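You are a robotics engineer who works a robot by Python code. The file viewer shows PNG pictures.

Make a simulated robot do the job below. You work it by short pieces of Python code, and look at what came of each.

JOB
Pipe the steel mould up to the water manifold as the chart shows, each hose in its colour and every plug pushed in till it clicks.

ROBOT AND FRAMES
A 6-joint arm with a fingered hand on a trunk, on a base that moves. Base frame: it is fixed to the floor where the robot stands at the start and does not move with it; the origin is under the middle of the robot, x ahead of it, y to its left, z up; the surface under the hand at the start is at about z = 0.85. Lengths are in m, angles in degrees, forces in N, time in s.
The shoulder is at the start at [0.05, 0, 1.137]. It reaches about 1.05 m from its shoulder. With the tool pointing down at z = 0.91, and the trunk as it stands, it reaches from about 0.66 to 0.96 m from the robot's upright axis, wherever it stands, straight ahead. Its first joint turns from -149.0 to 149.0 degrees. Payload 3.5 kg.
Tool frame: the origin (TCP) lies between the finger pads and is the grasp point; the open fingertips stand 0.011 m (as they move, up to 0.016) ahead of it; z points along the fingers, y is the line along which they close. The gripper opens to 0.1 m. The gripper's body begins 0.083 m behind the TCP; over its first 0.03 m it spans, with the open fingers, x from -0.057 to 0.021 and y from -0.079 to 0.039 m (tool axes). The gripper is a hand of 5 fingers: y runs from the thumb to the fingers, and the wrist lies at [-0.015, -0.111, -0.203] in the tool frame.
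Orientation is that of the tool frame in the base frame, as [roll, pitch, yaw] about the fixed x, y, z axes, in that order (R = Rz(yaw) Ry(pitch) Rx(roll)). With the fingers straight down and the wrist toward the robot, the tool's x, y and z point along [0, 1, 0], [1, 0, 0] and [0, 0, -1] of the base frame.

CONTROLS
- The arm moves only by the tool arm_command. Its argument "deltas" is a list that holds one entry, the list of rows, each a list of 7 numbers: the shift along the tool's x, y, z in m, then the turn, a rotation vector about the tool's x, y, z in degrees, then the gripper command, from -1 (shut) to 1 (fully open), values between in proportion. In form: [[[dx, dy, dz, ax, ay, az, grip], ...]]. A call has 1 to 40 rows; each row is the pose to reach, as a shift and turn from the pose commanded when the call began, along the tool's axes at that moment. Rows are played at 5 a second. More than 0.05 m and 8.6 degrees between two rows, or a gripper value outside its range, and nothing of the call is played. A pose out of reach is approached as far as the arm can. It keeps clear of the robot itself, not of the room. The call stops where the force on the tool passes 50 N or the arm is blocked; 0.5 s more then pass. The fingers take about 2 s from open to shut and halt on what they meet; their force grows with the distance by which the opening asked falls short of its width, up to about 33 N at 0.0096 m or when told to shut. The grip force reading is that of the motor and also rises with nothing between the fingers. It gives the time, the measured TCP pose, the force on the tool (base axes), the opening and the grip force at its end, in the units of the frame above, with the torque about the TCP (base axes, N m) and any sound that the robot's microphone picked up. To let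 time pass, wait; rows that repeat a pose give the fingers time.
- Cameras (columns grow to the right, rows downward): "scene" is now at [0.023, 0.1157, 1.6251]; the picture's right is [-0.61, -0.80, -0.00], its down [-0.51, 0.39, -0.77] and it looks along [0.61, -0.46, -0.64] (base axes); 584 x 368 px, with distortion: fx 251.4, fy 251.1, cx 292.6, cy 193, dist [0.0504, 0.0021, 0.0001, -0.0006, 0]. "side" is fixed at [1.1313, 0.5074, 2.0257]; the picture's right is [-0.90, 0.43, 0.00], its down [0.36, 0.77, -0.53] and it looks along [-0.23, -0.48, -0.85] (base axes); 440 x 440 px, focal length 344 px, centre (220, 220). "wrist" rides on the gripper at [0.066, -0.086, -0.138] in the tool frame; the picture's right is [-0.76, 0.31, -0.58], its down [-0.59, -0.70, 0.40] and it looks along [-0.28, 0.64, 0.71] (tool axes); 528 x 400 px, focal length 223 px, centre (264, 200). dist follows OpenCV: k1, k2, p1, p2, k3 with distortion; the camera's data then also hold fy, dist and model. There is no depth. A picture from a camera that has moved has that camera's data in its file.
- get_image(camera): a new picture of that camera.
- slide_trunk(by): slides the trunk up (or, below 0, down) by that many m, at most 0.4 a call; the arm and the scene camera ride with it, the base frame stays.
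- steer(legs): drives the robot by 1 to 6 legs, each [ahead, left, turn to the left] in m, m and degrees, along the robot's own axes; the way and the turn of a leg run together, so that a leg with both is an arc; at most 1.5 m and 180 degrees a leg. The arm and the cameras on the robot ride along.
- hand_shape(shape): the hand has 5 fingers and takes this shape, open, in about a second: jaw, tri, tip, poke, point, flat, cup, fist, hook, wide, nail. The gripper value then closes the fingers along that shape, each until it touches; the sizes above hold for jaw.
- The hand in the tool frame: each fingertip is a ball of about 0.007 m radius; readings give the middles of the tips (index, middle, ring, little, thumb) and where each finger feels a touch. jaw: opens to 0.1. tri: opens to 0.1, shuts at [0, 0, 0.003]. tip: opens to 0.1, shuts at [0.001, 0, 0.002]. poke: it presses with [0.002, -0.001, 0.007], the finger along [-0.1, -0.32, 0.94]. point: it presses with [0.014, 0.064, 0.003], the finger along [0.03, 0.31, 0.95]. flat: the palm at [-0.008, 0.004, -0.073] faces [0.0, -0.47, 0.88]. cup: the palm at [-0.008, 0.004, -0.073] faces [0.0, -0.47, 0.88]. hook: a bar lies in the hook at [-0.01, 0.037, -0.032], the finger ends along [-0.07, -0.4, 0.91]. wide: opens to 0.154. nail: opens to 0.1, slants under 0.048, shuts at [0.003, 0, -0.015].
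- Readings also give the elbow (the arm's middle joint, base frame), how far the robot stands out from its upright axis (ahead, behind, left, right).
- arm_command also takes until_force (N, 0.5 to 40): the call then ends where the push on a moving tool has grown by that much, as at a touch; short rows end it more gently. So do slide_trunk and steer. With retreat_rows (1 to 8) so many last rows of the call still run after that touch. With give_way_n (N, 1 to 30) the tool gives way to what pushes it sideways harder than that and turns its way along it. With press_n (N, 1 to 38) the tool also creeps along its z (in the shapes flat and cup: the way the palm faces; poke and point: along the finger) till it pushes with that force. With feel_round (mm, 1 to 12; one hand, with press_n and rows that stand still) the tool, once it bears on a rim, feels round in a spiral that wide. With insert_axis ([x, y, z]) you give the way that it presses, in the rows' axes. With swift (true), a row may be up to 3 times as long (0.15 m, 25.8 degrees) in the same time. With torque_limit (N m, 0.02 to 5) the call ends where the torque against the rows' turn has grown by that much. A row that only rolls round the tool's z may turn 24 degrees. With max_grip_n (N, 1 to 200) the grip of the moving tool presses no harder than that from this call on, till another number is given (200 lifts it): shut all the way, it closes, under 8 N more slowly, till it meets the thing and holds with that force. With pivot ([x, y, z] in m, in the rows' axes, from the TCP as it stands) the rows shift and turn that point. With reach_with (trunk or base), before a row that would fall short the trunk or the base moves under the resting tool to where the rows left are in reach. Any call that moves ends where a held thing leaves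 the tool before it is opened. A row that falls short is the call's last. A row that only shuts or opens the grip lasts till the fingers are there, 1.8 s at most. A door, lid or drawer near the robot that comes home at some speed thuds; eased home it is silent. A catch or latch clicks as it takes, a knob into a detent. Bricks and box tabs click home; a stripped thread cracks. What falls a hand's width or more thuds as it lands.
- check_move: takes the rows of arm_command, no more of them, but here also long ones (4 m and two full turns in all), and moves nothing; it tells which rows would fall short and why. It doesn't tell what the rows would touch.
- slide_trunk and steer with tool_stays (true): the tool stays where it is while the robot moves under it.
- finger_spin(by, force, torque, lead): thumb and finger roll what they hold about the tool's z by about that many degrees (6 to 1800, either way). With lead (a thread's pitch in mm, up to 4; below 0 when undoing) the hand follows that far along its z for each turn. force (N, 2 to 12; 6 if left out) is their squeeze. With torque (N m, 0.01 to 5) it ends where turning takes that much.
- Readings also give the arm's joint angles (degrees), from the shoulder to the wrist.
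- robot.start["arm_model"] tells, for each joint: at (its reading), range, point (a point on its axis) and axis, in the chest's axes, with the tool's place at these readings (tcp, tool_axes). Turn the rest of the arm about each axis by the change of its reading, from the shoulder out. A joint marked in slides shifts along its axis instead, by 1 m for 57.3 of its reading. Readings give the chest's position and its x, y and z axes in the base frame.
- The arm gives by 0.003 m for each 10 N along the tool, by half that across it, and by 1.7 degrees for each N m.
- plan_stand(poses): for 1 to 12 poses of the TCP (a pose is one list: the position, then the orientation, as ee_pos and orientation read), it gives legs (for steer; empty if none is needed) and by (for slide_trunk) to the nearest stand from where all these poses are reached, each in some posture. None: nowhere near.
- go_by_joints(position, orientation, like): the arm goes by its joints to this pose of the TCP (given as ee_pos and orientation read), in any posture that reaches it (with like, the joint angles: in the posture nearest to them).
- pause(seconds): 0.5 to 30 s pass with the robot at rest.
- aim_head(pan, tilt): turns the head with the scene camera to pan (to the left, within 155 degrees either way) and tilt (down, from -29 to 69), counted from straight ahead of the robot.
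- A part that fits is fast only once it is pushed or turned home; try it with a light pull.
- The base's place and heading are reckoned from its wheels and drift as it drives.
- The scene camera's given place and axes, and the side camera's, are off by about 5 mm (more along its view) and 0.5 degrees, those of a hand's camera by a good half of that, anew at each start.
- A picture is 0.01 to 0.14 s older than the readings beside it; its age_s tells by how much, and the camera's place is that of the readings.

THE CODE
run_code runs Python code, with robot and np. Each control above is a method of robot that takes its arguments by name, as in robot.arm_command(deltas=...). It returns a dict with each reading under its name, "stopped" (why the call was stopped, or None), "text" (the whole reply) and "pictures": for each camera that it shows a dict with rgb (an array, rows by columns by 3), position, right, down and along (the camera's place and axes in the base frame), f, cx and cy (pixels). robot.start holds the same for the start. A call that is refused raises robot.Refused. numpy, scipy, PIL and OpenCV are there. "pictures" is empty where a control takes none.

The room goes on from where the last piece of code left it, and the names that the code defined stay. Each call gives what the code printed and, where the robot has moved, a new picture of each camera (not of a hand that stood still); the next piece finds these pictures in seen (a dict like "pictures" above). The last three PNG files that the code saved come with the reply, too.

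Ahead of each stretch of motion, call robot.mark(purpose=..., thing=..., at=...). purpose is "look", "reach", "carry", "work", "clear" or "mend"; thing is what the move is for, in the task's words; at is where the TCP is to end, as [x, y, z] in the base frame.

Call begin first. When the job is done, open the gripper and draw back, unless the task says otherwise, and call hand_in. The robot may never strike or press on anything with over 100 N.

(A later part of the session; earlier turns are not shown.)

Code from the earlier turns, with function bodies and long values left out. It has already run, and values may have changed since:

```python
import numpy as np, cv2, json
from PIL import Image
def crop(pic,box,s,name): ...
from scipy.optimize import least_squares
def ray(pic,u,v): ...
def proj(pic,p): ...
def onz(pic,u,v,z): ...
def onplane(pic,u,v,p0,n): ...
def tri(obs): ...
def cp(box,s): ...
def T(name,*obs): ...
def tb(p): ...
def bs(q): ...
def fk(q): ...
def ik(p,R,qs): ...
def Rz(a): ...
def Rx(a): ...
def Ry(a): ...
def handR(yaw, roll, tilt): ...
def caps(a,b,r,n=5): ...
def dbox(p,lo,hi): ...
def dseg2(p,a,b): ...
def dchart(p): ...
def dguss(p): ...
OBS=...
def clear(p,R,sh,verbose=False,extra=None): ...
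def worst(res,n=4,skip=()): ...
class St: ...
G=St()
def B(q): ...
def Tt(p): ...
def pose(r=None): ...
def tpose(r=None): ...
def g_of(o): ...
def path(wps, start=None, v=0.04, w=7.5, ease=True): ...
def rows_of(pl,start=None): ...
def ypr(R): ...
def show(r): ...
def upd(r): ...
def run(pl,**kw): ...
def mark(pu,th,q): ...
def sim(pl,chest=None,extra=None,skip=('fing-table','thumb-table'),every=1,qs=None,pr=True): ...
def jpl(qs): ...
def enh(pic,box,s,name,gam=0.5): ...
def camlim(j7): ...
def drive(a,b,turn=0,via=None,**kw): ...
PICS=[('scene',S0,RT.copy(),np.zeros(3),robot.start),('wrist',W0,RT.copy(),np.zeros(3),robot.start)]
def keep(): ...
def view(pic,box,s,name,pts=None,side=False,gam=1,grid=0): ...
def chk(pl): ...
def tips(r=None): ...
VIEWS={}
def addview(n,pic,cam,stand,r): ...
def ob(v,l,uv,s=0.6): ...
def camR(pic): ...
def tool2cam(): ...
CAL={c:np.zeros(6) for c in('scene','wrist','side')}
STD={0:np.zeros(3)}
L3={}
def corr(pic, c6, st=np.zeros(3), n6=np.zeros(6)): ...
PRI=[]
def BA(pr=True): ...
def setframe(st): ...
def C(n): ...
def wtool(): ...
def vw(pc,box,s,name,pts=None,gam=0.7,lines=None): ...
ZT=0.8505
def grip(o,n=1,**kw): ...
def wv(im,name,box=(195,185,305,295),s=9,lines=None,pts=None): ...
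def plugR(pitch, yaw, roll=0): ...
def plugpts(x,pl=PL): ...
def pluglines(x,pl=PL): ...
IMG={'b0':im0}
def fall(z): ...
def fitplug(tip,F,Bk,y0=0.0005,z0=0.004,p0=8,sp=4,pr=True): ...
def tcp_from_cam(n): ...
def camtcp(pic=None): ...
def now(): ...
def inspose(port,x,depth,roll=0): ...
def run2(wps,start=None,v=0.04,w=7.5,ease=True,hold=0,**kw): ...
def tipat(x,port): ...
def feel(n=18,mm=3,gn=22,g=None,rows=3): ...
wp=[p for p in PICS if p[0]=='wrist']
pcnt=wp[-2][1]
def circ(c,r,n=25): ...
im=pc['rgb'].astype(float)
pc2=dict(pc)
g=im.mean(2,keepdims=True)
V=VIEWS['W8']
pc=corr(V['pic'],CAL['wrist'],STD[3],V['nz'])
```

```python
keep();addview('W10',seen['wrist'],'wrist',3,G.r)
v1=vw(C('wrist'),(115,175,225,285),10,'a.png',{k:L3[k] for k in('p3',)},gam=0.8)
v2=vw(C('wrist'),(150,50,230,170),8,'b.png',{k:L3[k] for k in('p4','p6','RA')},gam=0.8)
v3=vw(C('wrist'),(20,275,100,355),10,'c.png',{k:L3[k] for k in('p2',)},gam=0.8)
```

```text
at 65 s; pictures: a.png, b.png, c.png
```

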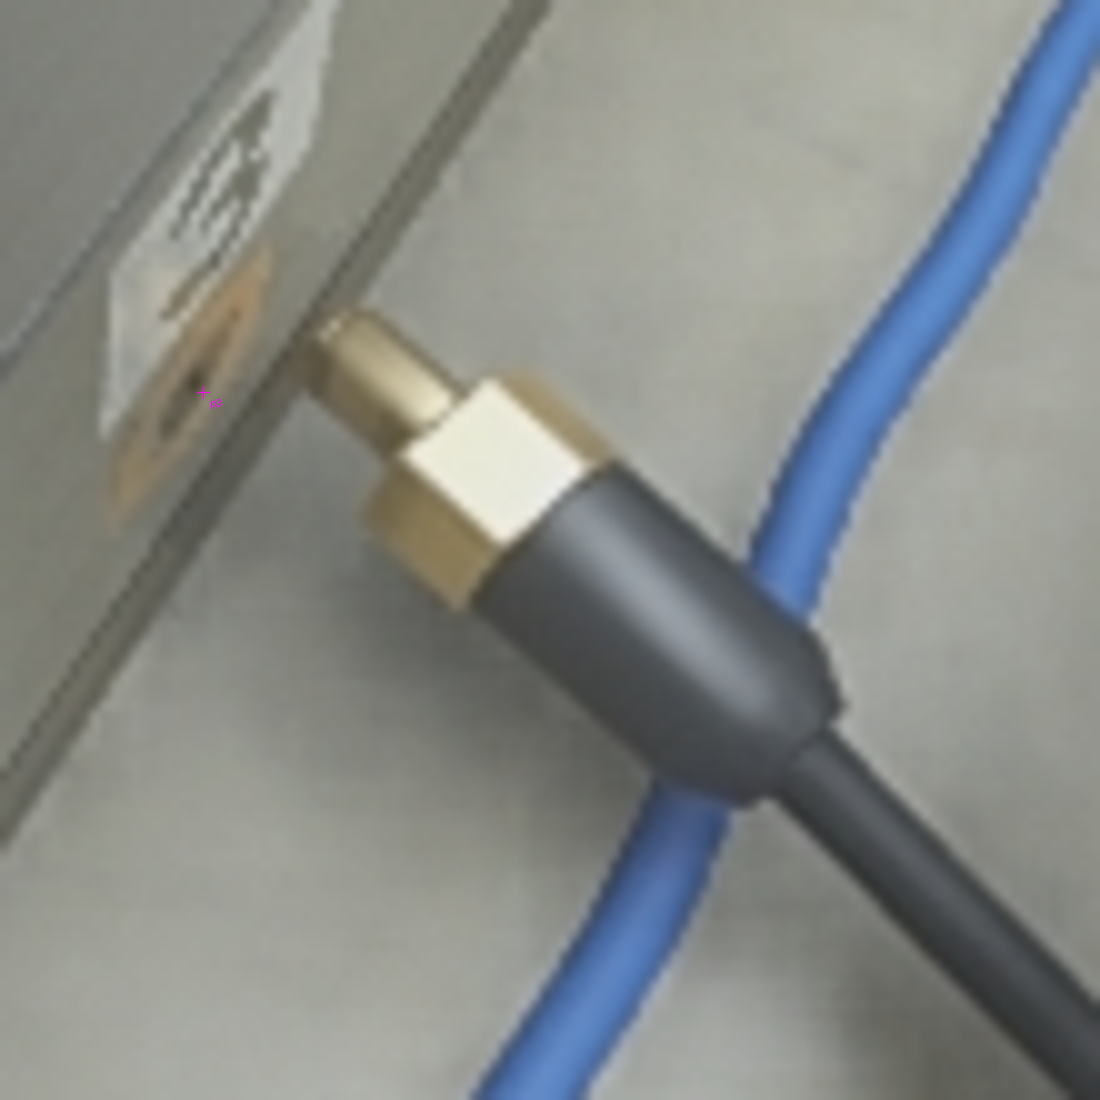

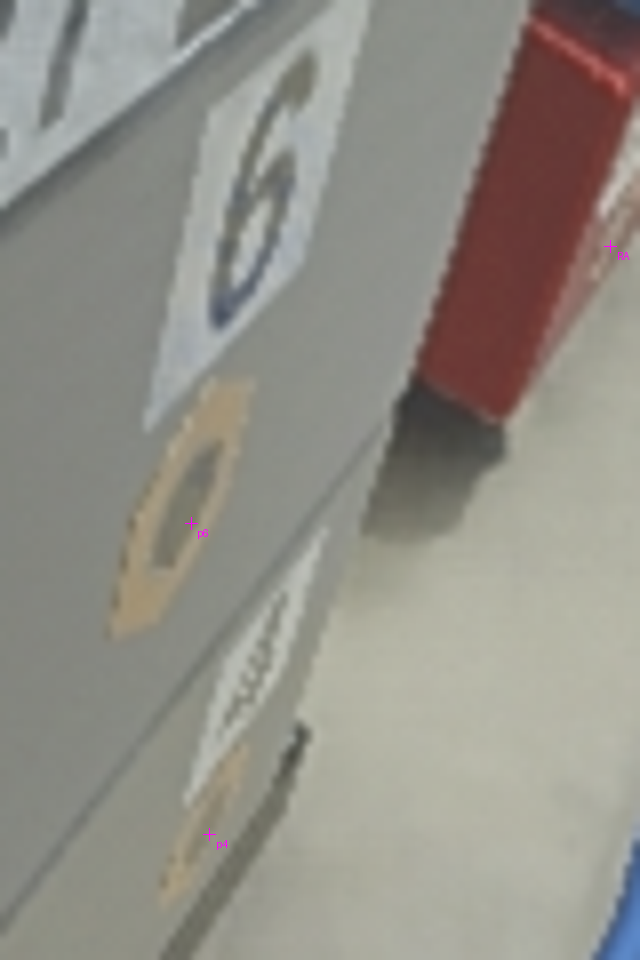

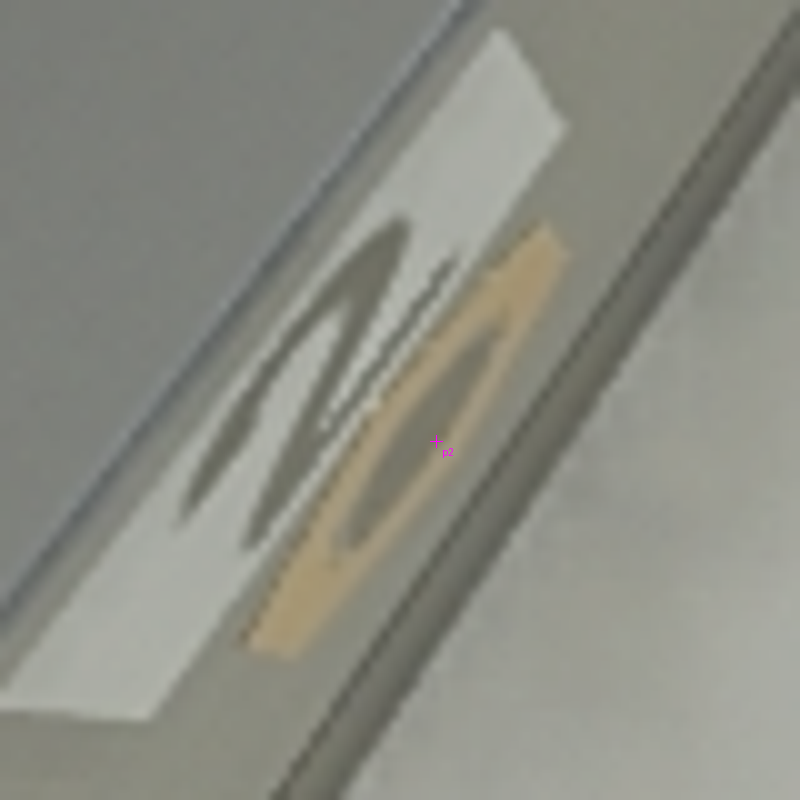

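```python
ob('W10','p3',v1(197,380),0.5);ob('W10','p6',v2(184,505),0.4);ob('W10','p4',v2(204,826),0.6);ob('W10','p2',v3(420,438),0.4)
NZS=np.array([0.001]*3+[0.0012]*3)
import inspect
def BAn(): 
    BA();setframe(STD[G.stand])
BAn();print({l:L3[l] for l in('p2','p3','p4','p6')})
def cv(n): V=VIEWS[n];return corr(V['pic'],CAL[V['cam']],STD[V['stand']] if V['cam']!='side' else np.zeros(3),V.get('nz',np.zeros(6)))
def fitworld(pc,tip,F,Bk,rear=None,x0=None,zc=0.8595,sz=0.001,sp=2,pr=True):
    # table frame; x=(tip, pitch(>0 nose up), yaw, roll)
    t0=onz(pc,*tip,zc);b0=onz(pc,*np.mean(Bk,0),zc+0.005);yw=np.degrees(np.arctan2(*(t0-b0)[[1,0]]));best=None
    def f(x):
        R,Fm,Bm,_=plugpts(x);res=[(proj(pc,x[:3])-tip)/0.4]
        for obs,M in((F,Fm),(Bk,Bm)):
            near=np.argsort(np.linalg.norm(M-pc['position'],axis=1))[:4];pm=proj(pc,M[near])
            for o in obs: d=pm-o;res.append(d[np.argmin(np.linalg.norm(d,axis=1))]/0.35)
        if rear is not None: res.append((proj(pc,x[:3]-0.057*R[:,0])-rear)/0.7)
        res.append([((x[:3]-0.038*R[:,0])[2]-zc)/sz,x[3]/sp]);return np.concatenate(res)
    for ro in range(0,60,10):
        s=least_squares(f,[*t0,0,yw,ro],x_scale=[1e-3]*3+[1,1,1])
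        if best is None or s.cost<best.cost: best=s
    x=best.x;R=plugR(*x[3:6])
    if pr: print('tip',x[:3],'pitch,yaw,roll',x[3:].round(1),'grip pt',x[:3]-0.038*R[:,0],'cost',round(best.cost,1))
    return x
xw=fitworld(cv('W10'),v1(328,343),[v1(520,368),v1(490,380),v1(397,458),v1(365,517)],[v1(610,457),v1(590,464),v1(500,547),v1(460,608)],rear=v1(790,745),zc=0.866,sz=0.004,sp=10)
vw(cv('W10'),(115,175,225,285),10,'a.png',lines=pluglines(xw),gam=0.8)
print('blue',[onz(cv('W10'),*v1(*uv),0.8547) for uv in((1000,160),(850,410),(785,580),(690,810),(530,1090))])
```

```text
cost 29.39865053284159 530
{'scene': array([ 2.77,  1.88, -6.63, -0.01, -0.09,  0.21]), 'wrist': array([-2.16,  1.96,  4.82, -0.08, -0.06, -0.21]), 'side': array([-0.86, -0.27, -0.87, -0.22, -0.03, -0.11])}
{0: array([0., 0., 0.]), 1: array([ 3.09, -3.88, -0.05]), 2: array([ 1.86, -1.6 ,  0.02]), 3: array([1.78, 3.73, 0.03])}
[('W2', 'tBR', array([-1.6, -0. ])), ('tips', [[-0.2, 0.1], [0.9, -0.3], [1.4, 0.3], [-0.7, -0.0], [-0.3, 0.6], [-0.3, -0.0], [-0.1, -0.3]])]
{'p2': array([0.9236, 0.5885, 0.8966]), 'p3': array([0.9238, 0.5178, 0.8966]), 'p4': array([0.924 , 0.4474, 0.8967]), 'p6': array([0.924 , 0.4822, 0.967 ])}
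tip [0.924  0.4921 0.8603] pitch,yaw,roll [  1.8 -19.3 -12.2] grip pt [0.8881 0.5046 0.8591] cost 14.5
blue [array([0.8742, 0.4348, 0.8547]), array([0.878 , 0.4732, 0.8547]), array([0.8769, 0.4938, 0.8547]), array([0.8762, 0.5186, 0.8547]), array([0.8789, 0.5455, 0.8547])]
at 65 s; pictures: a.png
```

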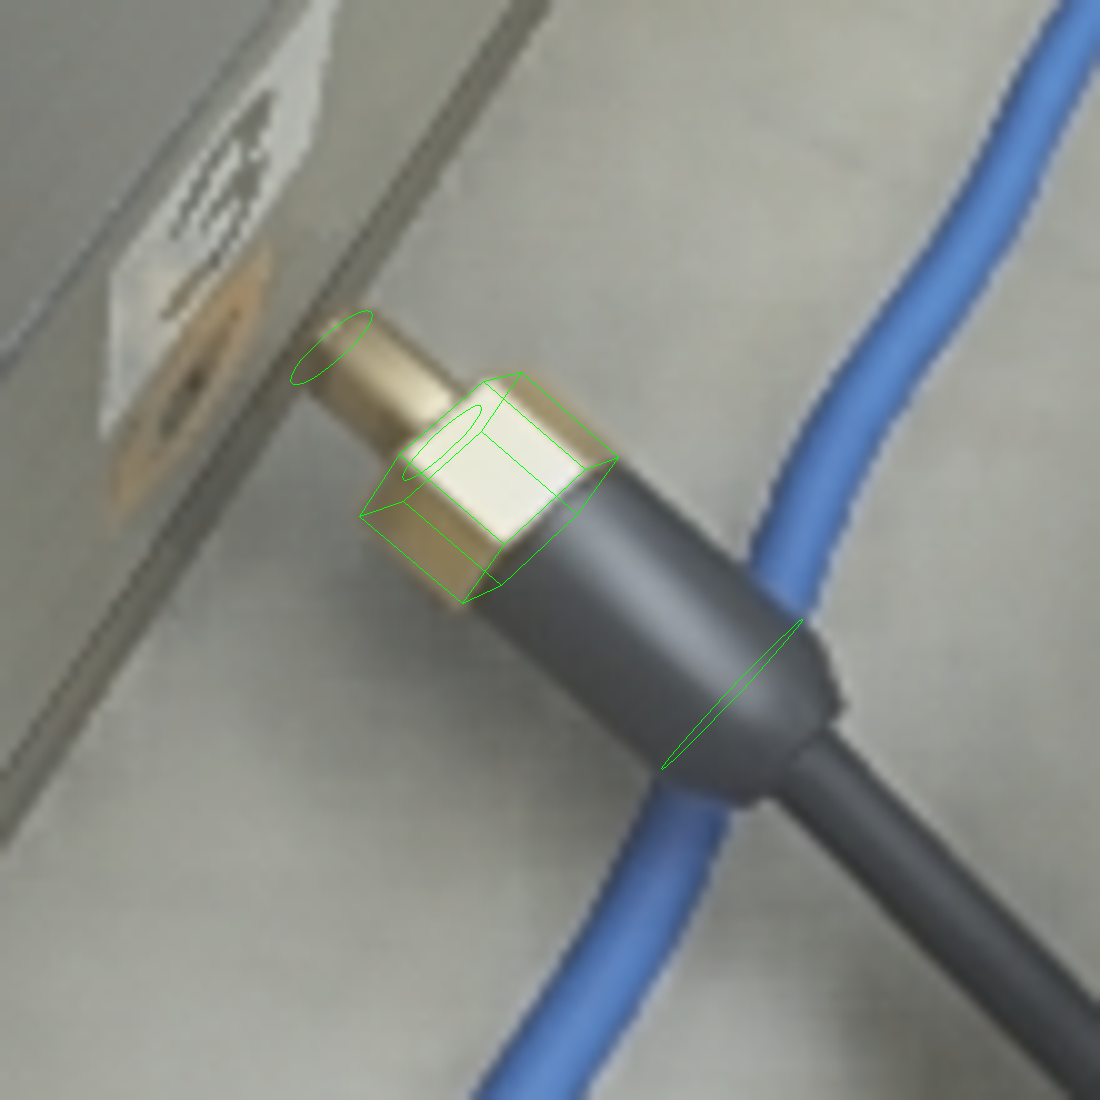

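```python
w=cv('W10')
for uv in((196,251),(222,278),(250,310),(275,342),(300,366)): print(onz(w,*uv,0.858))
D=C('side');print('tail',onz(D,327,342,0.8595),onz(D,311,338,0.8595),onz(D,280,330.5,0.8547))
hp=onz(w,250,310,0.858)
Rk=handR(-12,1,8);tg=np.array([hp[0]+0.005,hp[1]-0.002,0.858])
pl=path([(tg+[0,0,0.02],Rk,g_of(0.026)),(tg,Rk)]);sim(pl,pr=False)
mark('mend','black hose',tg+[0,0,0.006])
r=run2([(tg+[0,0,0.018],Rk,g_of(0.026))],v=0.025)
r=run2([(tg,Rk)],v=0.005,ease=False,until_force=4.0)
```

```text
[0.8676 0.5116 0.858 ]
[0.8358 0.5267 0.858 ]
[0.8013 0.5453 0.858 ]
[0.7707 0.5641 0.858 ]
[0.7416 0.5765 0.858 ]
tail [0.5043 0.6526 0.8595] [0.554  0.6364 0.8595] [0.6511 0.6042 0.8547]
worst [('cam-mould', 0.0313), ('palm-table', 0.0573), ('thumb-mould', 0.0773), ('fing-mould', 0.0859), ('palm-mould', 0.0863)]
t 66.1 stop None TCP(table) [0.8083 0.5435 0.8745] yaw/roll/tilt [-11.9   1.2   8.2] F [-0.4 -0.5  0.3] open 0.0266 gf 0.1 q [-6.3, 84.1, 0.0, 9.7, -34.3, -103.0, 129.7]
   joints allow a turn about the tool's z of [40.0, -280.0]
t 67.5 stop stopped in row 4: the force on the tool changed by as much as was asked; the commanded pose now lies on the row's line, as far along as the tool got TCP(table) [0.808  0.545  0.8635] yaw/roll/tilt [-12.    0.8   8. ] F [0.6 1.1 2. ] open 0.0264 gf 0.0 q [-6.3, 83.2, 0.0, 9.8, -33.8, -102.0, 130.4]
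   touch [None, [-0.0154, 0.0216, 0.0122], None, None, None]
   joints allow a turn about the tool's z of [50.0, -290.0]
   stopped in row 4 the force on the tool changed by as much as was asked; the commanded pose now lies on the row's line, as far along as the tool got
at 68 s; pictures: scene, wrist, side
```

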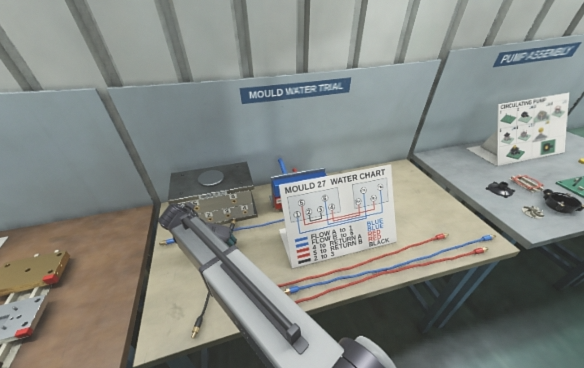

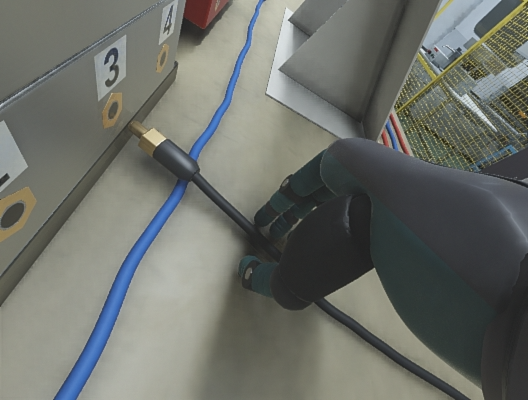

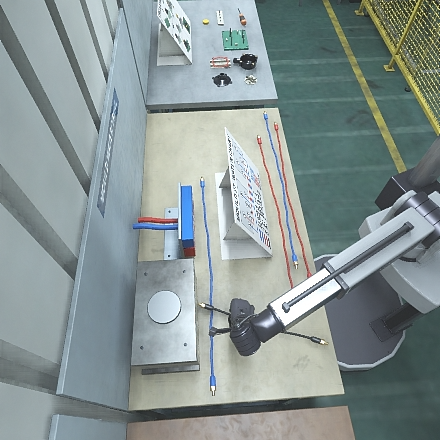

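```python
keep();addview('W11',seen['wrist'],'wrist',3,G.r)
u1=vw(C('wrist'),(90,85,210,200),9,'a.png',gam=0.8)
u2=vw(C('wrist'),(0,175,60,255),10,'b.png',gam=0.8)
u3=vw(C('wrist'),(85,0,195,110),9,'c.png',gam=0.8)
```

```text
at 68 s; pictures: a.png, b.png, c.png
```

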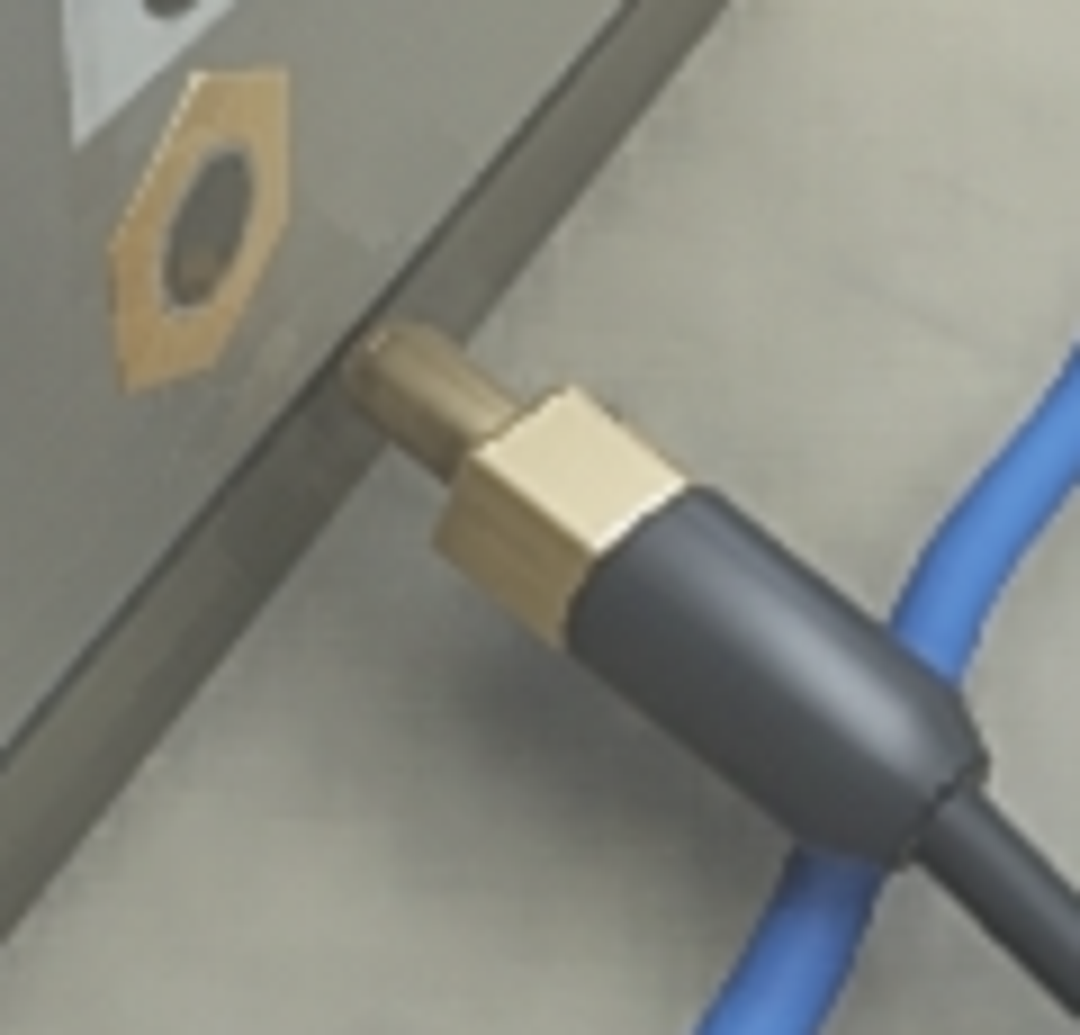

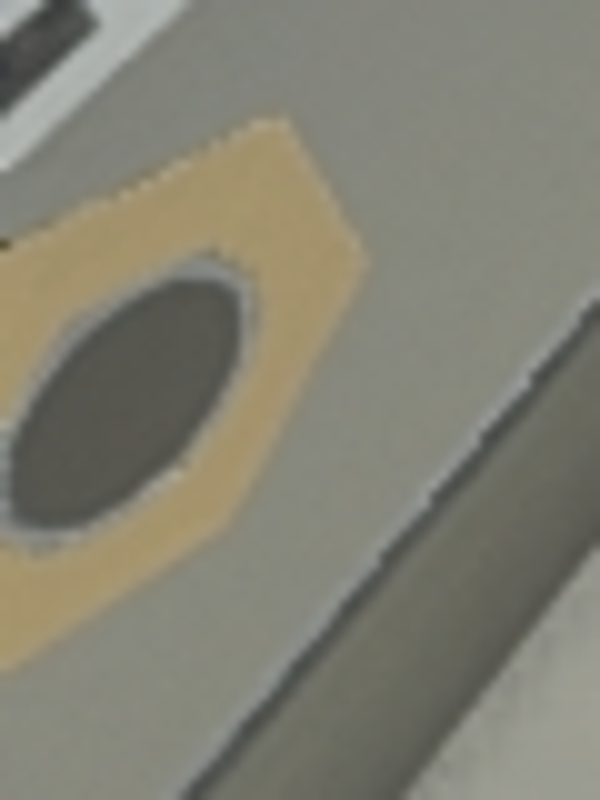

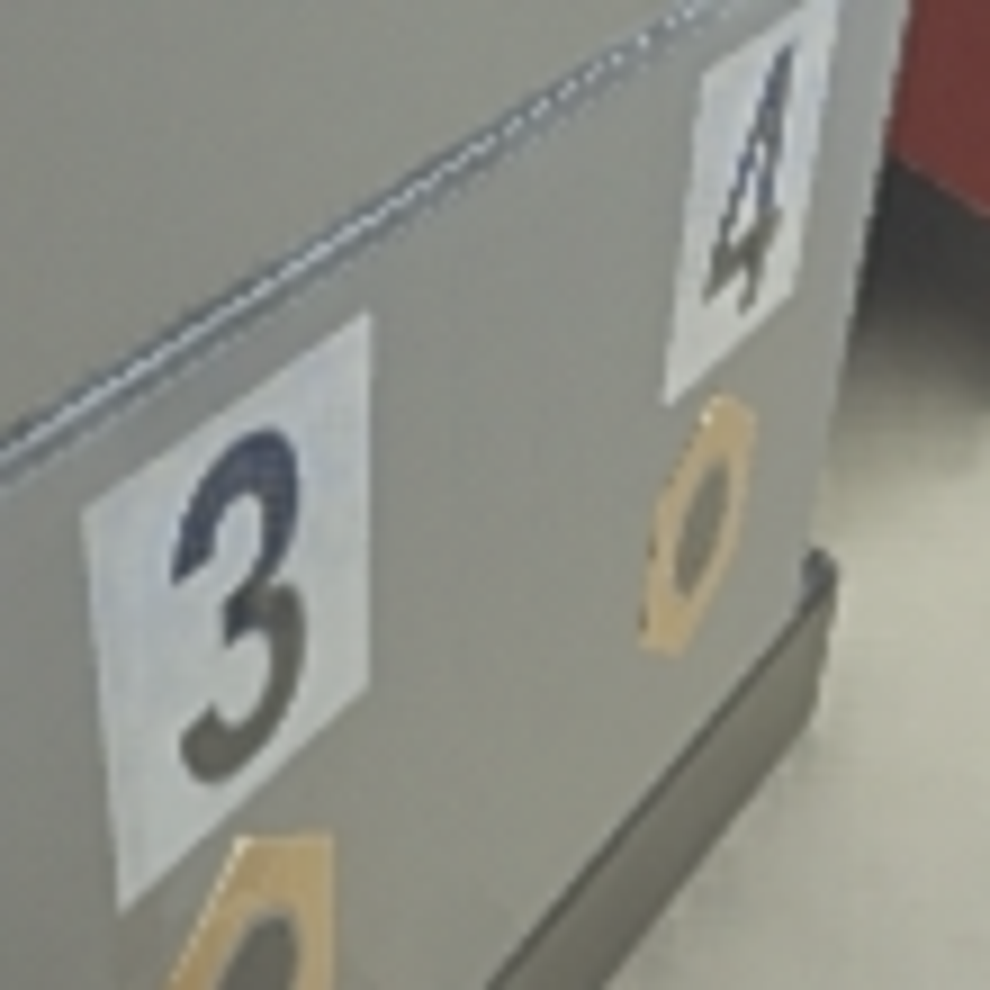

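```python
ob('W11','p3',u1(209,229),0.3);ob('W11','p2',u2(124,404),0.4);ob('W11','p4',u3(702,528),0.3)
for l,a_,b_ in(('h1',(490,380),(575,385)),('h2',(397,458),(470,457)),('h3',(590,464),(692,485)),('h4',(500,547),(598,558)),('h5',(365,517),(433,543)),('ht',(328,343),(385,353)),('hr',(797,758),(945,812))):
    ob('W10',l,v1(*a_),0.5);ob('W11',l,u1(*b_),0.5)
for l,a_,b_ in(('l3a',(112,272),(82,512)),('l3b',(100,440),(120,915)),('l3c',(318,142),(370,690))):
    ob('W10',l,v1(*a_),0.6);ob('W11',l,u3(*b_),0.5)
c7=cp((80,60),8);ob('W7','l3a',c7(104,437),0.5);ob('W7','l3b',c7(125,714),0.5);ob('W7','l3c',c7(326,457),0.5);ob('W7','l3d',c7(336,172),0.5);ob('W11','l3d',u3(371,312),0.5)
c8=cp((70,30),7)
for l,uv in dict(l3a=(111,378),l3b=(147,693),l3c=(339,467),l3d=(345,168),p3=(251,733),p4=(593,295)).items(): ob('W8',l,c8(*uv),0.5)
c9b=cp((135,45),7)
for l,uv in dict(l3a=(117,812),l3b=(94,968),l3c=(270,795),l3d=(307,630)).items(): ob('W9',l,c9b(*uv),0.6)
BAn();print({l:L3[l] for l in('p2','p3','p4','p6','h1','h2','h3','h4','h5','ht','hr','l3a','l3b','l3c','l3d')})
d=lambda a,b:round(np.linalg.norm(L3[a]-L3[b])*1000,1);print(d('h1','h2'),d('h3','h4'),d('h1','h3'),d('h2','h4'),d('h2','h5'),d('ht','hr'))
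for n in('W7','W8','W9','W10','W11'): print(n,VIEWS[n]['nz'][:3]*1000,tcp_from_cam(n)[0],Tt(VIEWS[n]['r']['ee_pos']))
```

```text
cost 44.13428165147279 645
{'scene': array([ 2.6 ,  2.04, -5.94,  0.  , -0.1 ,  0.23]), 'wrist': array([-2.  ,  2.22,  5.32, -0.04, -0.08, -0.17]), 'side': array([-0.81, -0.46,  0.16, -0.22, -0.04, -0.1 ])}
{0: array([0., 0., 0.]), 1: array([ 2.9 , -3.77, -0.03]), 2: array([ 1.79, -1.3 ,  0.02]), 3: array([1.97, 3.24, 0.04])}
[('W2', 'tBR', array([-1.6, -0.1])), ('tips', [[-0.3, 0.1], [0.9, -0.2], [1.4, 0.3], [-0.6, -0.1], [-0.2, 0.6], [-0.4, -0.0], [-0.0, -0.2]])]
{'p2': array([0.9234, 0.5875, 0.8976]), 'p3': array([0.9237, 0.5175, 0.8975]), 'p4': array([0.9239, 0.4475, 0.8974]), 'p6': array([0.9239, 0.482 , 0.9672]), 'h1': array([0.908 , 0.4981, 0.8788]), 'h2': array([0.9116, 0.5068, 0.8761]), 'h3': array([0.8977, 0.5009, 0.8771]), 'h4': array([0.9009, 0.5103, 0.8755]), 'h5': array([0.9125, 0.5094, 0.8685]), 'ht': array([0.9215, 0.498 , 0.8732]), 'hr': array([0.8709, 0.516 , 0.8706]), 'l3a': array([0.9233, 0.5304, 0.9341]), 'l3b': array([0.9235, 0.5302, 0.9119]), 'l3c': array([0.9233, 0.5042, 0.912 ]), 'l3d': array([0.9236, 0.5037, 0.9337])}
9.8 10.0 10.8 11.3 8.1 53.8
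W7 [-0.1006 -0.7551  0.0714] [0.8141 0.5318 0.8784] [0.8144 0.5316 0.8776]
W8 [-0.0488  0.1631  0.4329] [0.8135 0.5315 0.8638] [0.814  0.5314 0.8644]
W9 [-0.5812 -0.5217 -0.2864] [0.8387 0.5164 0.8985] [0.8393 0.515  0.899 ]
W10 [-0.0718  0.2084  0.7098] [0.8329 0.5128 0.9258] [0.8345 0.5129 0.9247]
W11 [ 0.7523  0.9368 -1.1544] [0.8078 0.5438 0.8634] [0.8081 0.5445 0.8635]
at 68 s; pictures: none, as the robot has not moved
```

```python
from scipy.ndimage import gaussian_filter,map_coordinates
def ortho(pc,z,ar,br,res=0.0005):
    A,Bb=np.meshgrid(np.arange(*ar,res),np.arange(*br,res),indexing='ij');P_=np.c_[A.ravel(),Bb.ravel(),np.full(A.size,z)]
    uv=proj(pc,P_);g=pc['rgb'].astype(float)
    out=np.stack([map_coordinates(g[...,k],[uv[:,1],uv[:,0]],order=1,cval=0) for k in range(3)],-1)
    return out.reshape(*A.shape,3)
ims=[ortho(cv(n),0.8505,(0.78,0.93),(0.30,0.62))[::-1,::-1] for n in('W7','W9','W10','W11')]
def hp_(im): g=im.mean(2);return gaussian_filter(g,1.5)-gaussian_filter(g,10)
Image.fromarray(np.clip(np.vstack([np.hstack([hp_(i) for i in ims[:2]]),np.hstack([hp_(i) for i in ims[2:]])])*14+128,0,255).astype(np.uint8)).save('a.png')
# bottom edge of the base plate, by edge search
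def edgepts(pc,bs_,a0,z0,hw=5):
    o=[]
    for b in bs_:
        u=proj(pc,np.array([a0,b,z0]));t=proj(pc,np.array([a0,b+0.001,z0]))-u;t/=np.linalg.norm(t);n=np.array([-t[1],t[0]]);n*=np.sign(n[0])
        if not(8<u[0]<520 and 8<u[1]<392): continue
        s=np.arange(-hw,hw,0.1);g=pc['rgb'].mean(2)
        pr=np.mean([map_coordinates(g,[u[1]+s*n[1]+k*t[1],u[0]+s*n[0]+k*t[0]],order=3) for k in range(-3,4)],0);dg=np.gradient(gaussian_filter(pr,3));i=dg.argmax();o.append(u+s[i]*n)
    return o
rows_=[]
for n in('W7','W8','W9','W10','W11'):
    pc=cv(n);e=edgepts(pc,[0.43,0.45,0.47,0.54,0.56,0.58,0.60],0.925,0.8505);aa=[onz(pc,*u,0.8505)[0] for u in e];sl=(np.median(aa)-pc['position'][0])/(pc['position'][2]-0.8505)
    print(n,np.round(aa,4),round(sl,3));rows_.append((np.median(aa),sl))
rows_=np.array(rows_);print(np.polyfit(rows_[:,1],rows_[:,0],1))
```

```text
W7 [0.9254 0.9253 0.9252 0.9249 0.9248 0.9248 0.9247] 0.239
W8 [0.9256 0.9255 0.9254 0.9251 0.925  0.9249 0.9248] 0.288
W9 [0.9252 0.9252 0.9251 0.9248 0.9248 0.9247 0.9247] 0.212
W10 [0.9251 0.925  0.9249 0.9246 0.9246 0.9245 0.9244] 0.16
W11 [0.9259 0.9259 0.9257 0.9254 0.9254 0.9253 0.9252] 0.362
[0.004 0.924]
at 68 s; pictures: a.png
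```

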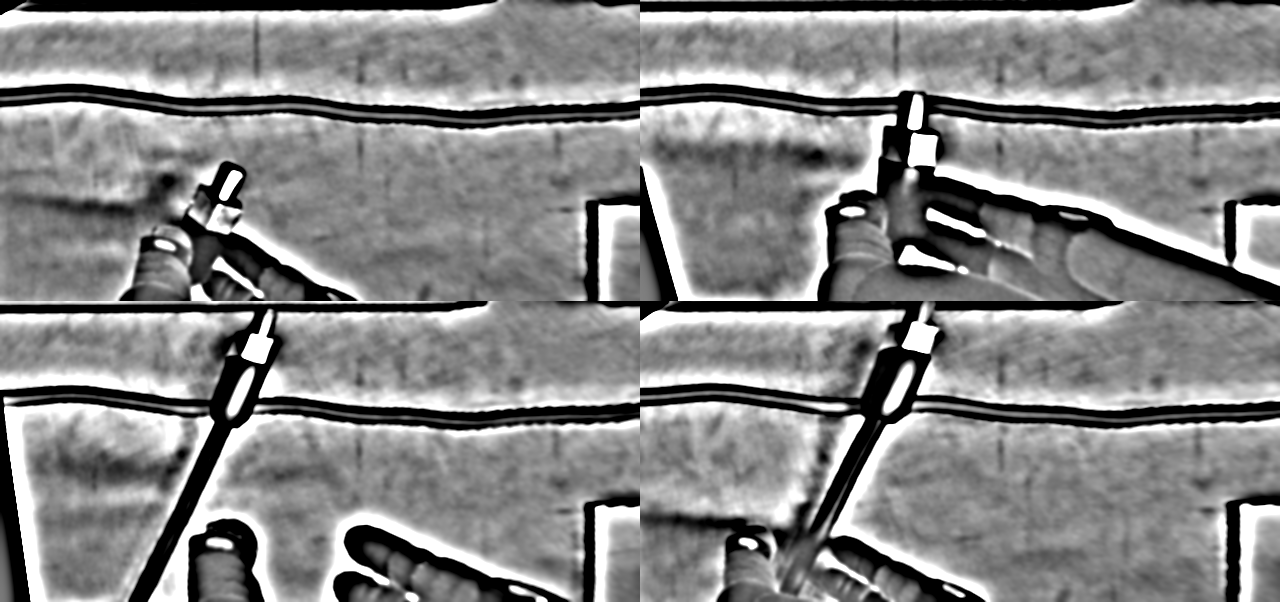

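```python
def ncc(n1,n2,z,regs):
    o=[]
    for ar,br in regs:
        i1=ortho(cv(n1),z,ar,br).mean(2);i2=ortho(cv(n2),z,ar,br).mean(2)
        f=lambda g:(gaussian_filter(g,1.2)-gaussian_filter(g,6))[4:-4,4:-4].ravel()
        o.append((f(i1),f(i2)))
    a=np.concatenate([x[0] for x in o]);b=np.concatenate([x[1] for x in o]);return np.corrcoef(a,b)[0,1]
regs=[((0.888,0.917),(0.39,0.465)),((0.835,0.862),(0.35,0.465))]
zs=np.arange(0.844,0.8601,0.001)
for n1,n2 in(('W10','W11'),('W9','W11'),('W7','W10'),('W8','W10'),('W8','W9'),('W7','W11')):
    c=np.array([ncc(n1,n2,z,regs) for z in zs]);print(n1,n2,zs[c.argmax()].round(4),c.round(2))
```

```text
W10 W11 0.852 [0.04 0.09 0.16 0.26 0.36 0.46 0.55 0.62 0.66 0.66 0.61 0.53 0.43 0.32
 0.21 0.13 0.07]
W9 W11 0.853 [0.   0.02 0.04 0.07 0.09 0.12 0.13 0.14 0.14 0.14 0.14 0.13 0.12 0.1
 0.08 0.06 0.04]
W7 W10 0.853 [0.32 0.38 0.43 0.49 0.54 0.59 0.63 0.65 0.67 0.67 0.66 0.63 0.58 0.53
 0.46 0.39 0.32]
W8 W10 0.852 [0.14 0.2  0.28 0.36 0.44 0.52 0.59 0.64 0.65 0.64 0.59 0.52 0.42 0.31
 0.2  0.1  0.01]
W8 W9 0.852 [0.02 0.04 0.07 0.09 0.11 0.12 0.13 0.14 0.14 0.14 0.13 0.13 0.12 0.12
 0.11 0.09 0.07]
W7 W11 0.852 [0.52 0.56 0.6  0.64 0.67 0.69 0.71 0.72 0.72 0.72 0.7  0.68 0.64 0.6
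 0.55 0.5  0.45]
at 68 s; pictures: none, as the robot has not moved
```

```python
ZT=0.8502
PRI.append(lambda L:[(L['p3'][2]-ZT-0.045)/0.0002,(L['RB'][2]-L['p3'][2])/0.002])
BAn();print({l:L3[l] for l in('p1','p2','p3','p4','p5','p6','FA','FB','RA','RB','mFL','cTL')},wtool()['position'])
OBS['mould']=lambda p:np.minimum(np.minimum(dbox(p,[0.924,0.41,0.85],[1.10,0.695,1.022]),dbox(p,[0.922,0.396,1.003],[1.10,0.708,1.022])),np.maximum(np.hypot(p[:,0]-1.013,p[:,1]-0.552)-0.05,p[:,2]-1.031))
mark('mend','black hose',tpose()[0])
r=grip(0.0,max_grip_n=6)
```

```text
cost 45.90265000440273 647
{'scene': array([ 3.38,  1.86, -5.18, -0.03, -0.1 ,  0.16]), 'wrist': array([-2.14,  2.33,  6.48, -0.04, -0.05, -0.27]), 'side': array([-0.87, -0.2 ,  0.75, -0.21, -0.05, -0.16])}
{0: array([0., 0., 0.]), 1: array([ 3.63, -3.45, -0.03]), 2: array([ 2.16, -1.11,  0.03]), 3: array([2.  , 3.95, 0.04])}
[('W2', 'tBR', array([-1.6, -0.2])), ('tips', [[-0.3, 0.0], [1.0, -0.2], [1.5, 0.1], [-0.5, -0.1], [0.0, 0.6], [-0.4, -0.1], [0.0, -0.2]])]
{'p1': array([0.9238, 0.6575, 0.8953]), 'p2': array([0.9233, 0.5876, 0.8955]), 'p3': array([0.9237, 0.5169, 0.8953]), 'p4': array([0.9239, 0.4465, 0.8954]), 'p5': array([0.9238, 0.6227, 0.9658]), 'p6': array([0.9239, 0.4815, 0.9658]), 'FA': array([0.9247, 0.2374, 0.9642]), 'FB': array([0.9249, 0.128 , 0.9642]), 'RA': array([0.9249, 0.2798, 0.8951]), 'RB': array([0.9249, 0.1787, 0.8951]), 'mFL': array([0.9246, 0.7061, 1.0228]), 'cTL': array([0.7867, 0.3271, 1.1157])} [ 0.0644 -0.0852 -0.1327]
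t 69.0 stop None TCP(table) [0.8075 0.5445 0.8658] yaw/roll/tilt [-11.9   0.9   8. ] F [-0.4 -2.4  4.7] open 0.0001 gf 0.0 q [-6.3, 83.4, 0.0, 9.8, -33.9, -102.2, 130.3]
   mean force [-0.27, -1.11, 2.95]
   touch [None, [-0.0167, 0.0071, 0.0141], None, None, None]
   joints allow a turn about the tool's z of [50.0, -290.0]
tips [[0.0058, 0.0091, 0.0031], [-0.0122, 0.0061, 0.0049], [-0.0274, 0.0046, -0.0002], [-0.0425, 0.0079, -0.012], [-0.0009, -0.0117, 0.0049]]
at 69 s; pictures: scene, wrist, side
```

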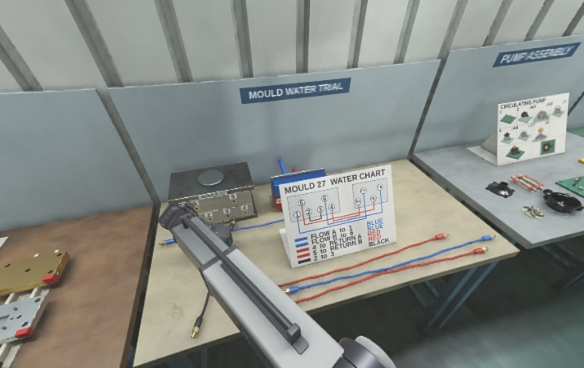

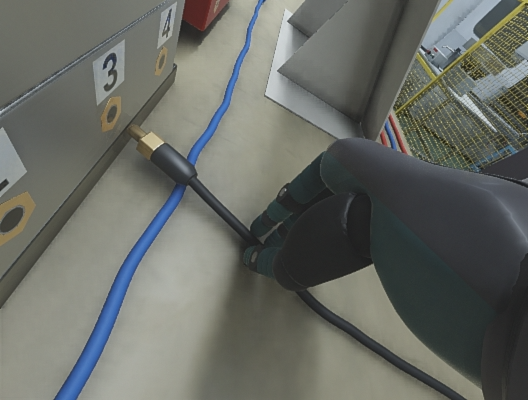

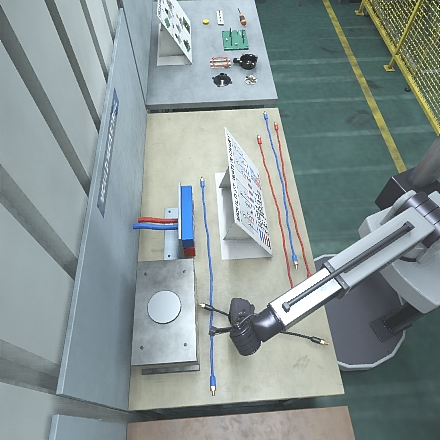

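```python
keep()
p,R=now()
mark('mend','black hose',[0.737,0.525,p[2]+0.002])
r=run2([(p+[-0.012,0.003,0.002],R),([0.737,0.525,p[2]+0.002],R)],v=0.02);print(r['fingertips'])
```

```text
t 71.9 stop None TCP(table) [0.7373 0.5244 0.8657] yaw/roll/tilt [-11.9   0.7   8.2] F [ 0.5 -0.   0.4] open 0.0001 gf 3.3 q [-7.8, 82.7, 0.0, 5.7, -33.2, -102.2, 132.0]
   joints allow a turn about the tool's z of [40.0, -50.0]
[[0.0059, 0.0077, 0.0025], [-0.0125, 0.0053, 0.0054], [-0.0292, 0.0011, 0.0011], [-0.0422, 0.0017, -0.0126], [-0.0003, -0.013, 0.0042]]
at 72 s; pictures: scene, wrist, side
```

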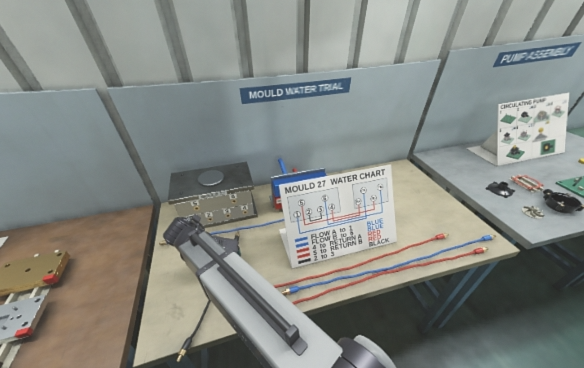

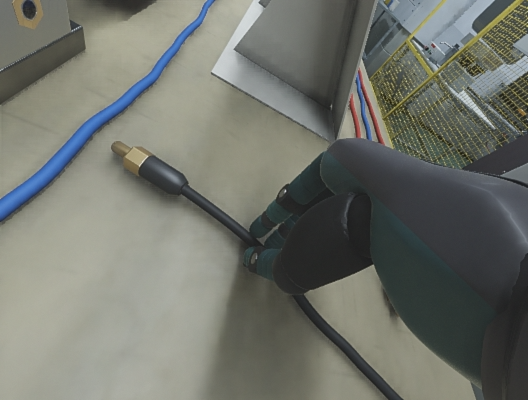

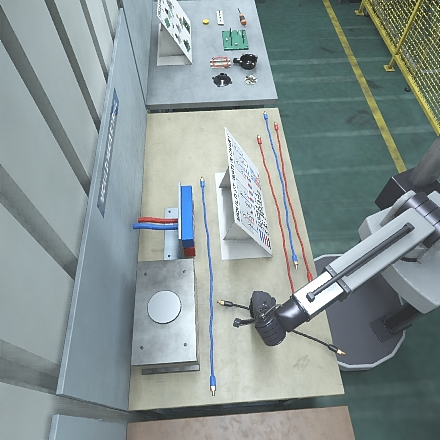

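```python
keep()
ZA=ZT+0.009
def lying(pc,tip,rear,s=0.036):
    t=onz(pc,*tip,ZA);b=onz(pc,*rear,ZA);d=(t-b);L=np.linalg.norm(d);d/=L;yw=np.degrees(np.arctan2(d[1],d[0]));c=(t+b)/2+d*(0.028-s)
    print('tip',t,'len',round(L,4),'yaw',round(yw,1),'grip',c);return c,yw
c,yw=lying(C('wrist'),(114,146),(186,189))
Rk=handR(yw,2,8);p,R=now()
wps=[(p+[0,0,0.002],R,g_of(0.016)),(p+[0.02,-0.005,0.016],R,g_of(0.026)),([c[0],c[1],0.882],Rk,g_of(0.028))]
sim(path(wps)+[(np.array([c[0],c[1],0.863]),Rk,0)],pr=False)
mark('mend','black hose',[c[0],c[1],0.864])
pl=[(p,R,g_of(0.02))]*2;r=robot.arm_command(deltas=[rows_of(pl+path(wps[1:],start=(p,R),v=0.02),(p,R))[:2]+[x[:6]+[g_of(0.028)] for x in rows_of(path(wps[1:],start=(p,R),v=0.02),(p,R))]]);G.grip=g_of(0.028);upd(r)
im=robot.get_image(camera='wrist')['pictures']['wrist'];v1=vw(corr(im,CAL['wrist'],STD[G.stand]),(185,195,295,290),9,'a.png',gam=0.8)
```

```text
tip [0.8561 0.4909 0.8592] len 0.0562 yaw -11.7 grip [0.8208 0.4982 0.8592]
worst [('cam-mould', 0.0177), ('palm-table', 0.0629), ('thumb-mould', 0.0801), ('wrist-mould', 0.0849), ('palm-mould', 0.0901)]
t 75.0 stop None TCP(table) [0.8208 0.4986 0.8829] yaw/roll/tilt [-11.6   1.8   7.6] F [ 0.5 -0.  -0.3] open 0.0284 gf 0.1 q [-2.3, 84.7, 0.0, 9.3, -35.9, -101.5, 125.3]
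   joints allow a turn about the tool's z of [40.0, -270.0]
at 75 s; pictures: scene, wrist, side, a.png
```

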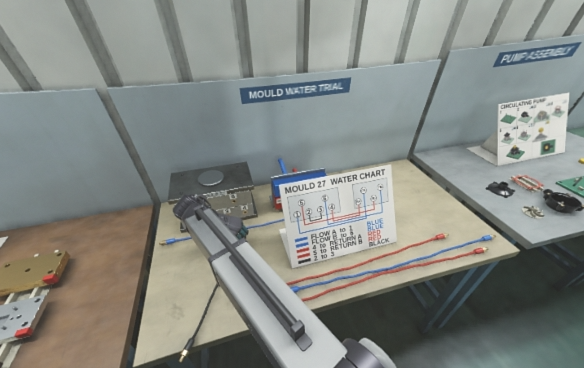

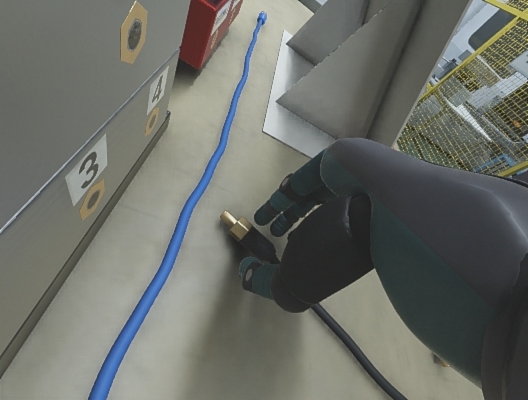

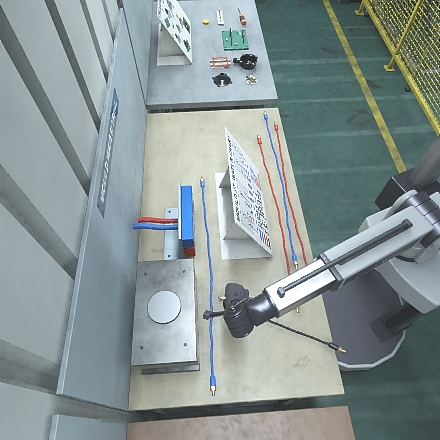

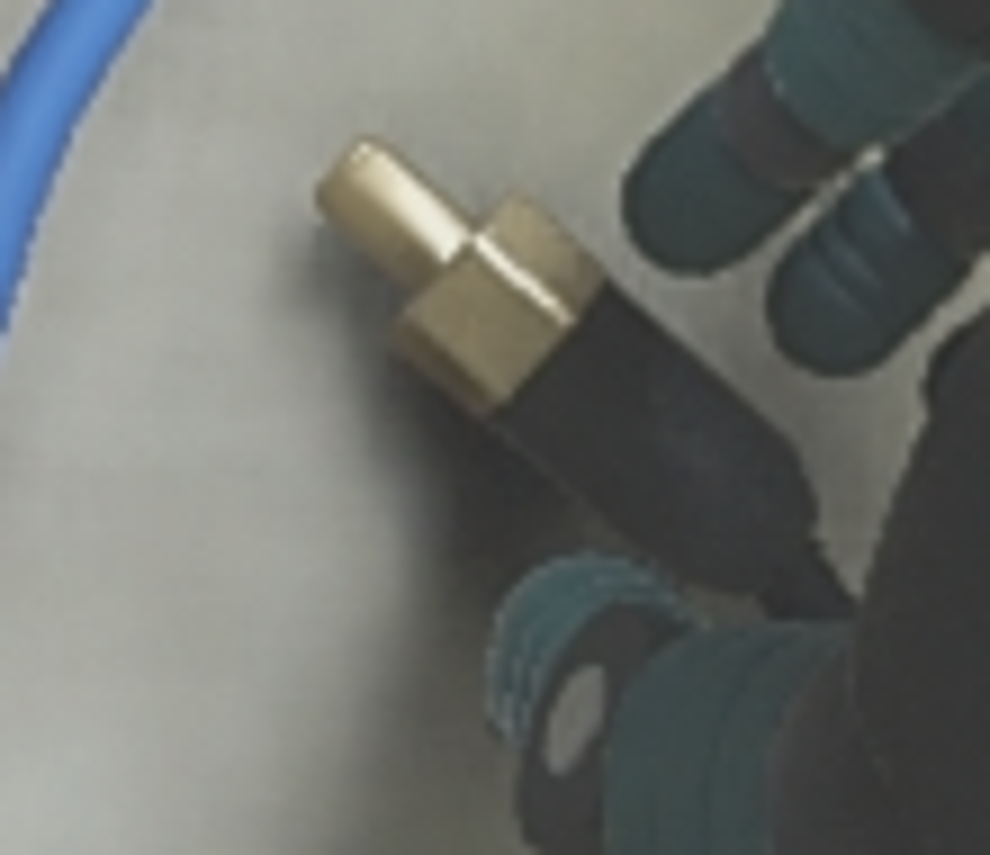

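```python
keep()
c,yw=lying(C('wrist'),v1(343,167),v1(790,570))
Rk=handR(yw,2,8)
def descend(c,Rk,f=4.5):
    st=now();sim([(np.array([c[0],c[1],0.863]),Rk,0)],pr=False)
    return run2([([c[0],c[1],0.874],Rk),([c[0],c[1],0.858],Rk)],start=st,v=0.005,w=5,ease=False,until_force=f)
def wim(): return robot.get_image(camera='wrist')['pictures']['wrist']
def wz(im,name,tilt=8,lines=None): return wv(im,name,box=(200,195,290,285),s=11,lines=lines or [[Ry(-tilt)@np.array([x,0,0.004]) for x in(-0.02,0.036)]],pts={})
mark('mend','black hose',[c[0],c[1],0.864])
r=descend(c,Rk)
r=grip(0.004,max_grip_n=14)
IMG['c1']=wim();wz(IMG['c1'],'a.png');print(camtcp(IMG['c1'])[0])
```

```text
tip [0.8514 0.4713 0.8592] len 0.0574 yaw -24.3 grip [0.8179 0.4864 0.8592]
worst [('cam-mould', 0.0037), ('wrist-mould', 0.0614), ('palm-table', 0.0629), ('thumb-mould', 0.0727), ('palm-mould', 0.081)]
t 77.0 stop stopped in row 6: the force on the tool changed by as much as was asked; the commanded pose now lies on the row's line, as far along as the tool got TCP(table) [0.8171 0.4875 0.8637] yaw/roll/tilt [-24.7   2.2   8.3] F [-0.3 -0.9  1.6] open 0.0277 gf 0.1 q [-0.9, 83.1, 0.0, 10.5, -32.5, -106.5, 136.4]
   touch [None, None, None, None, [-0.0056, -0.023, 0.012]]
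   joints allow a turn about the tool's z of [30.0, -290.0]
   stopped in row 6 the force on the tool changed by as much as was asked; the commanded pose now lies on the row's line, as far along as the tool got
t 78.1 stop None TCP(table) [0.8171 0.4873 0.8636] yaw/roll/tilt [-24.7   2.2   8.2] F [ 0.5 -0.7  0.9] open 0.0141 gf 14.5 q [-0.9, 83.1, 0.0, 10.5, -32.6, -106.6, 136.4]
   mean force [0.0, -0.04, 2.18]
   touch [[0.0057, 0.0097, 0.0032], [-0.0133, 0.0117, 0.0067], None, None, [-0.0005, -0.0078, 0.0027]]
   joints allow a turn about the tool's z of [30.0, -290.0]
tips [[0.0056, 0.0131, 0.0033], [-0.0109, 0.0149, 0.0038], [-0.0283, 0.0109, 0.0003], [-0.0424, 0.0119, -0.0112], [0.0011, -0.0143, 0.0018]]
[0.8159 0.4867 0.8628]
at 78 s; pictures: scene, wrist, side, a.png
```

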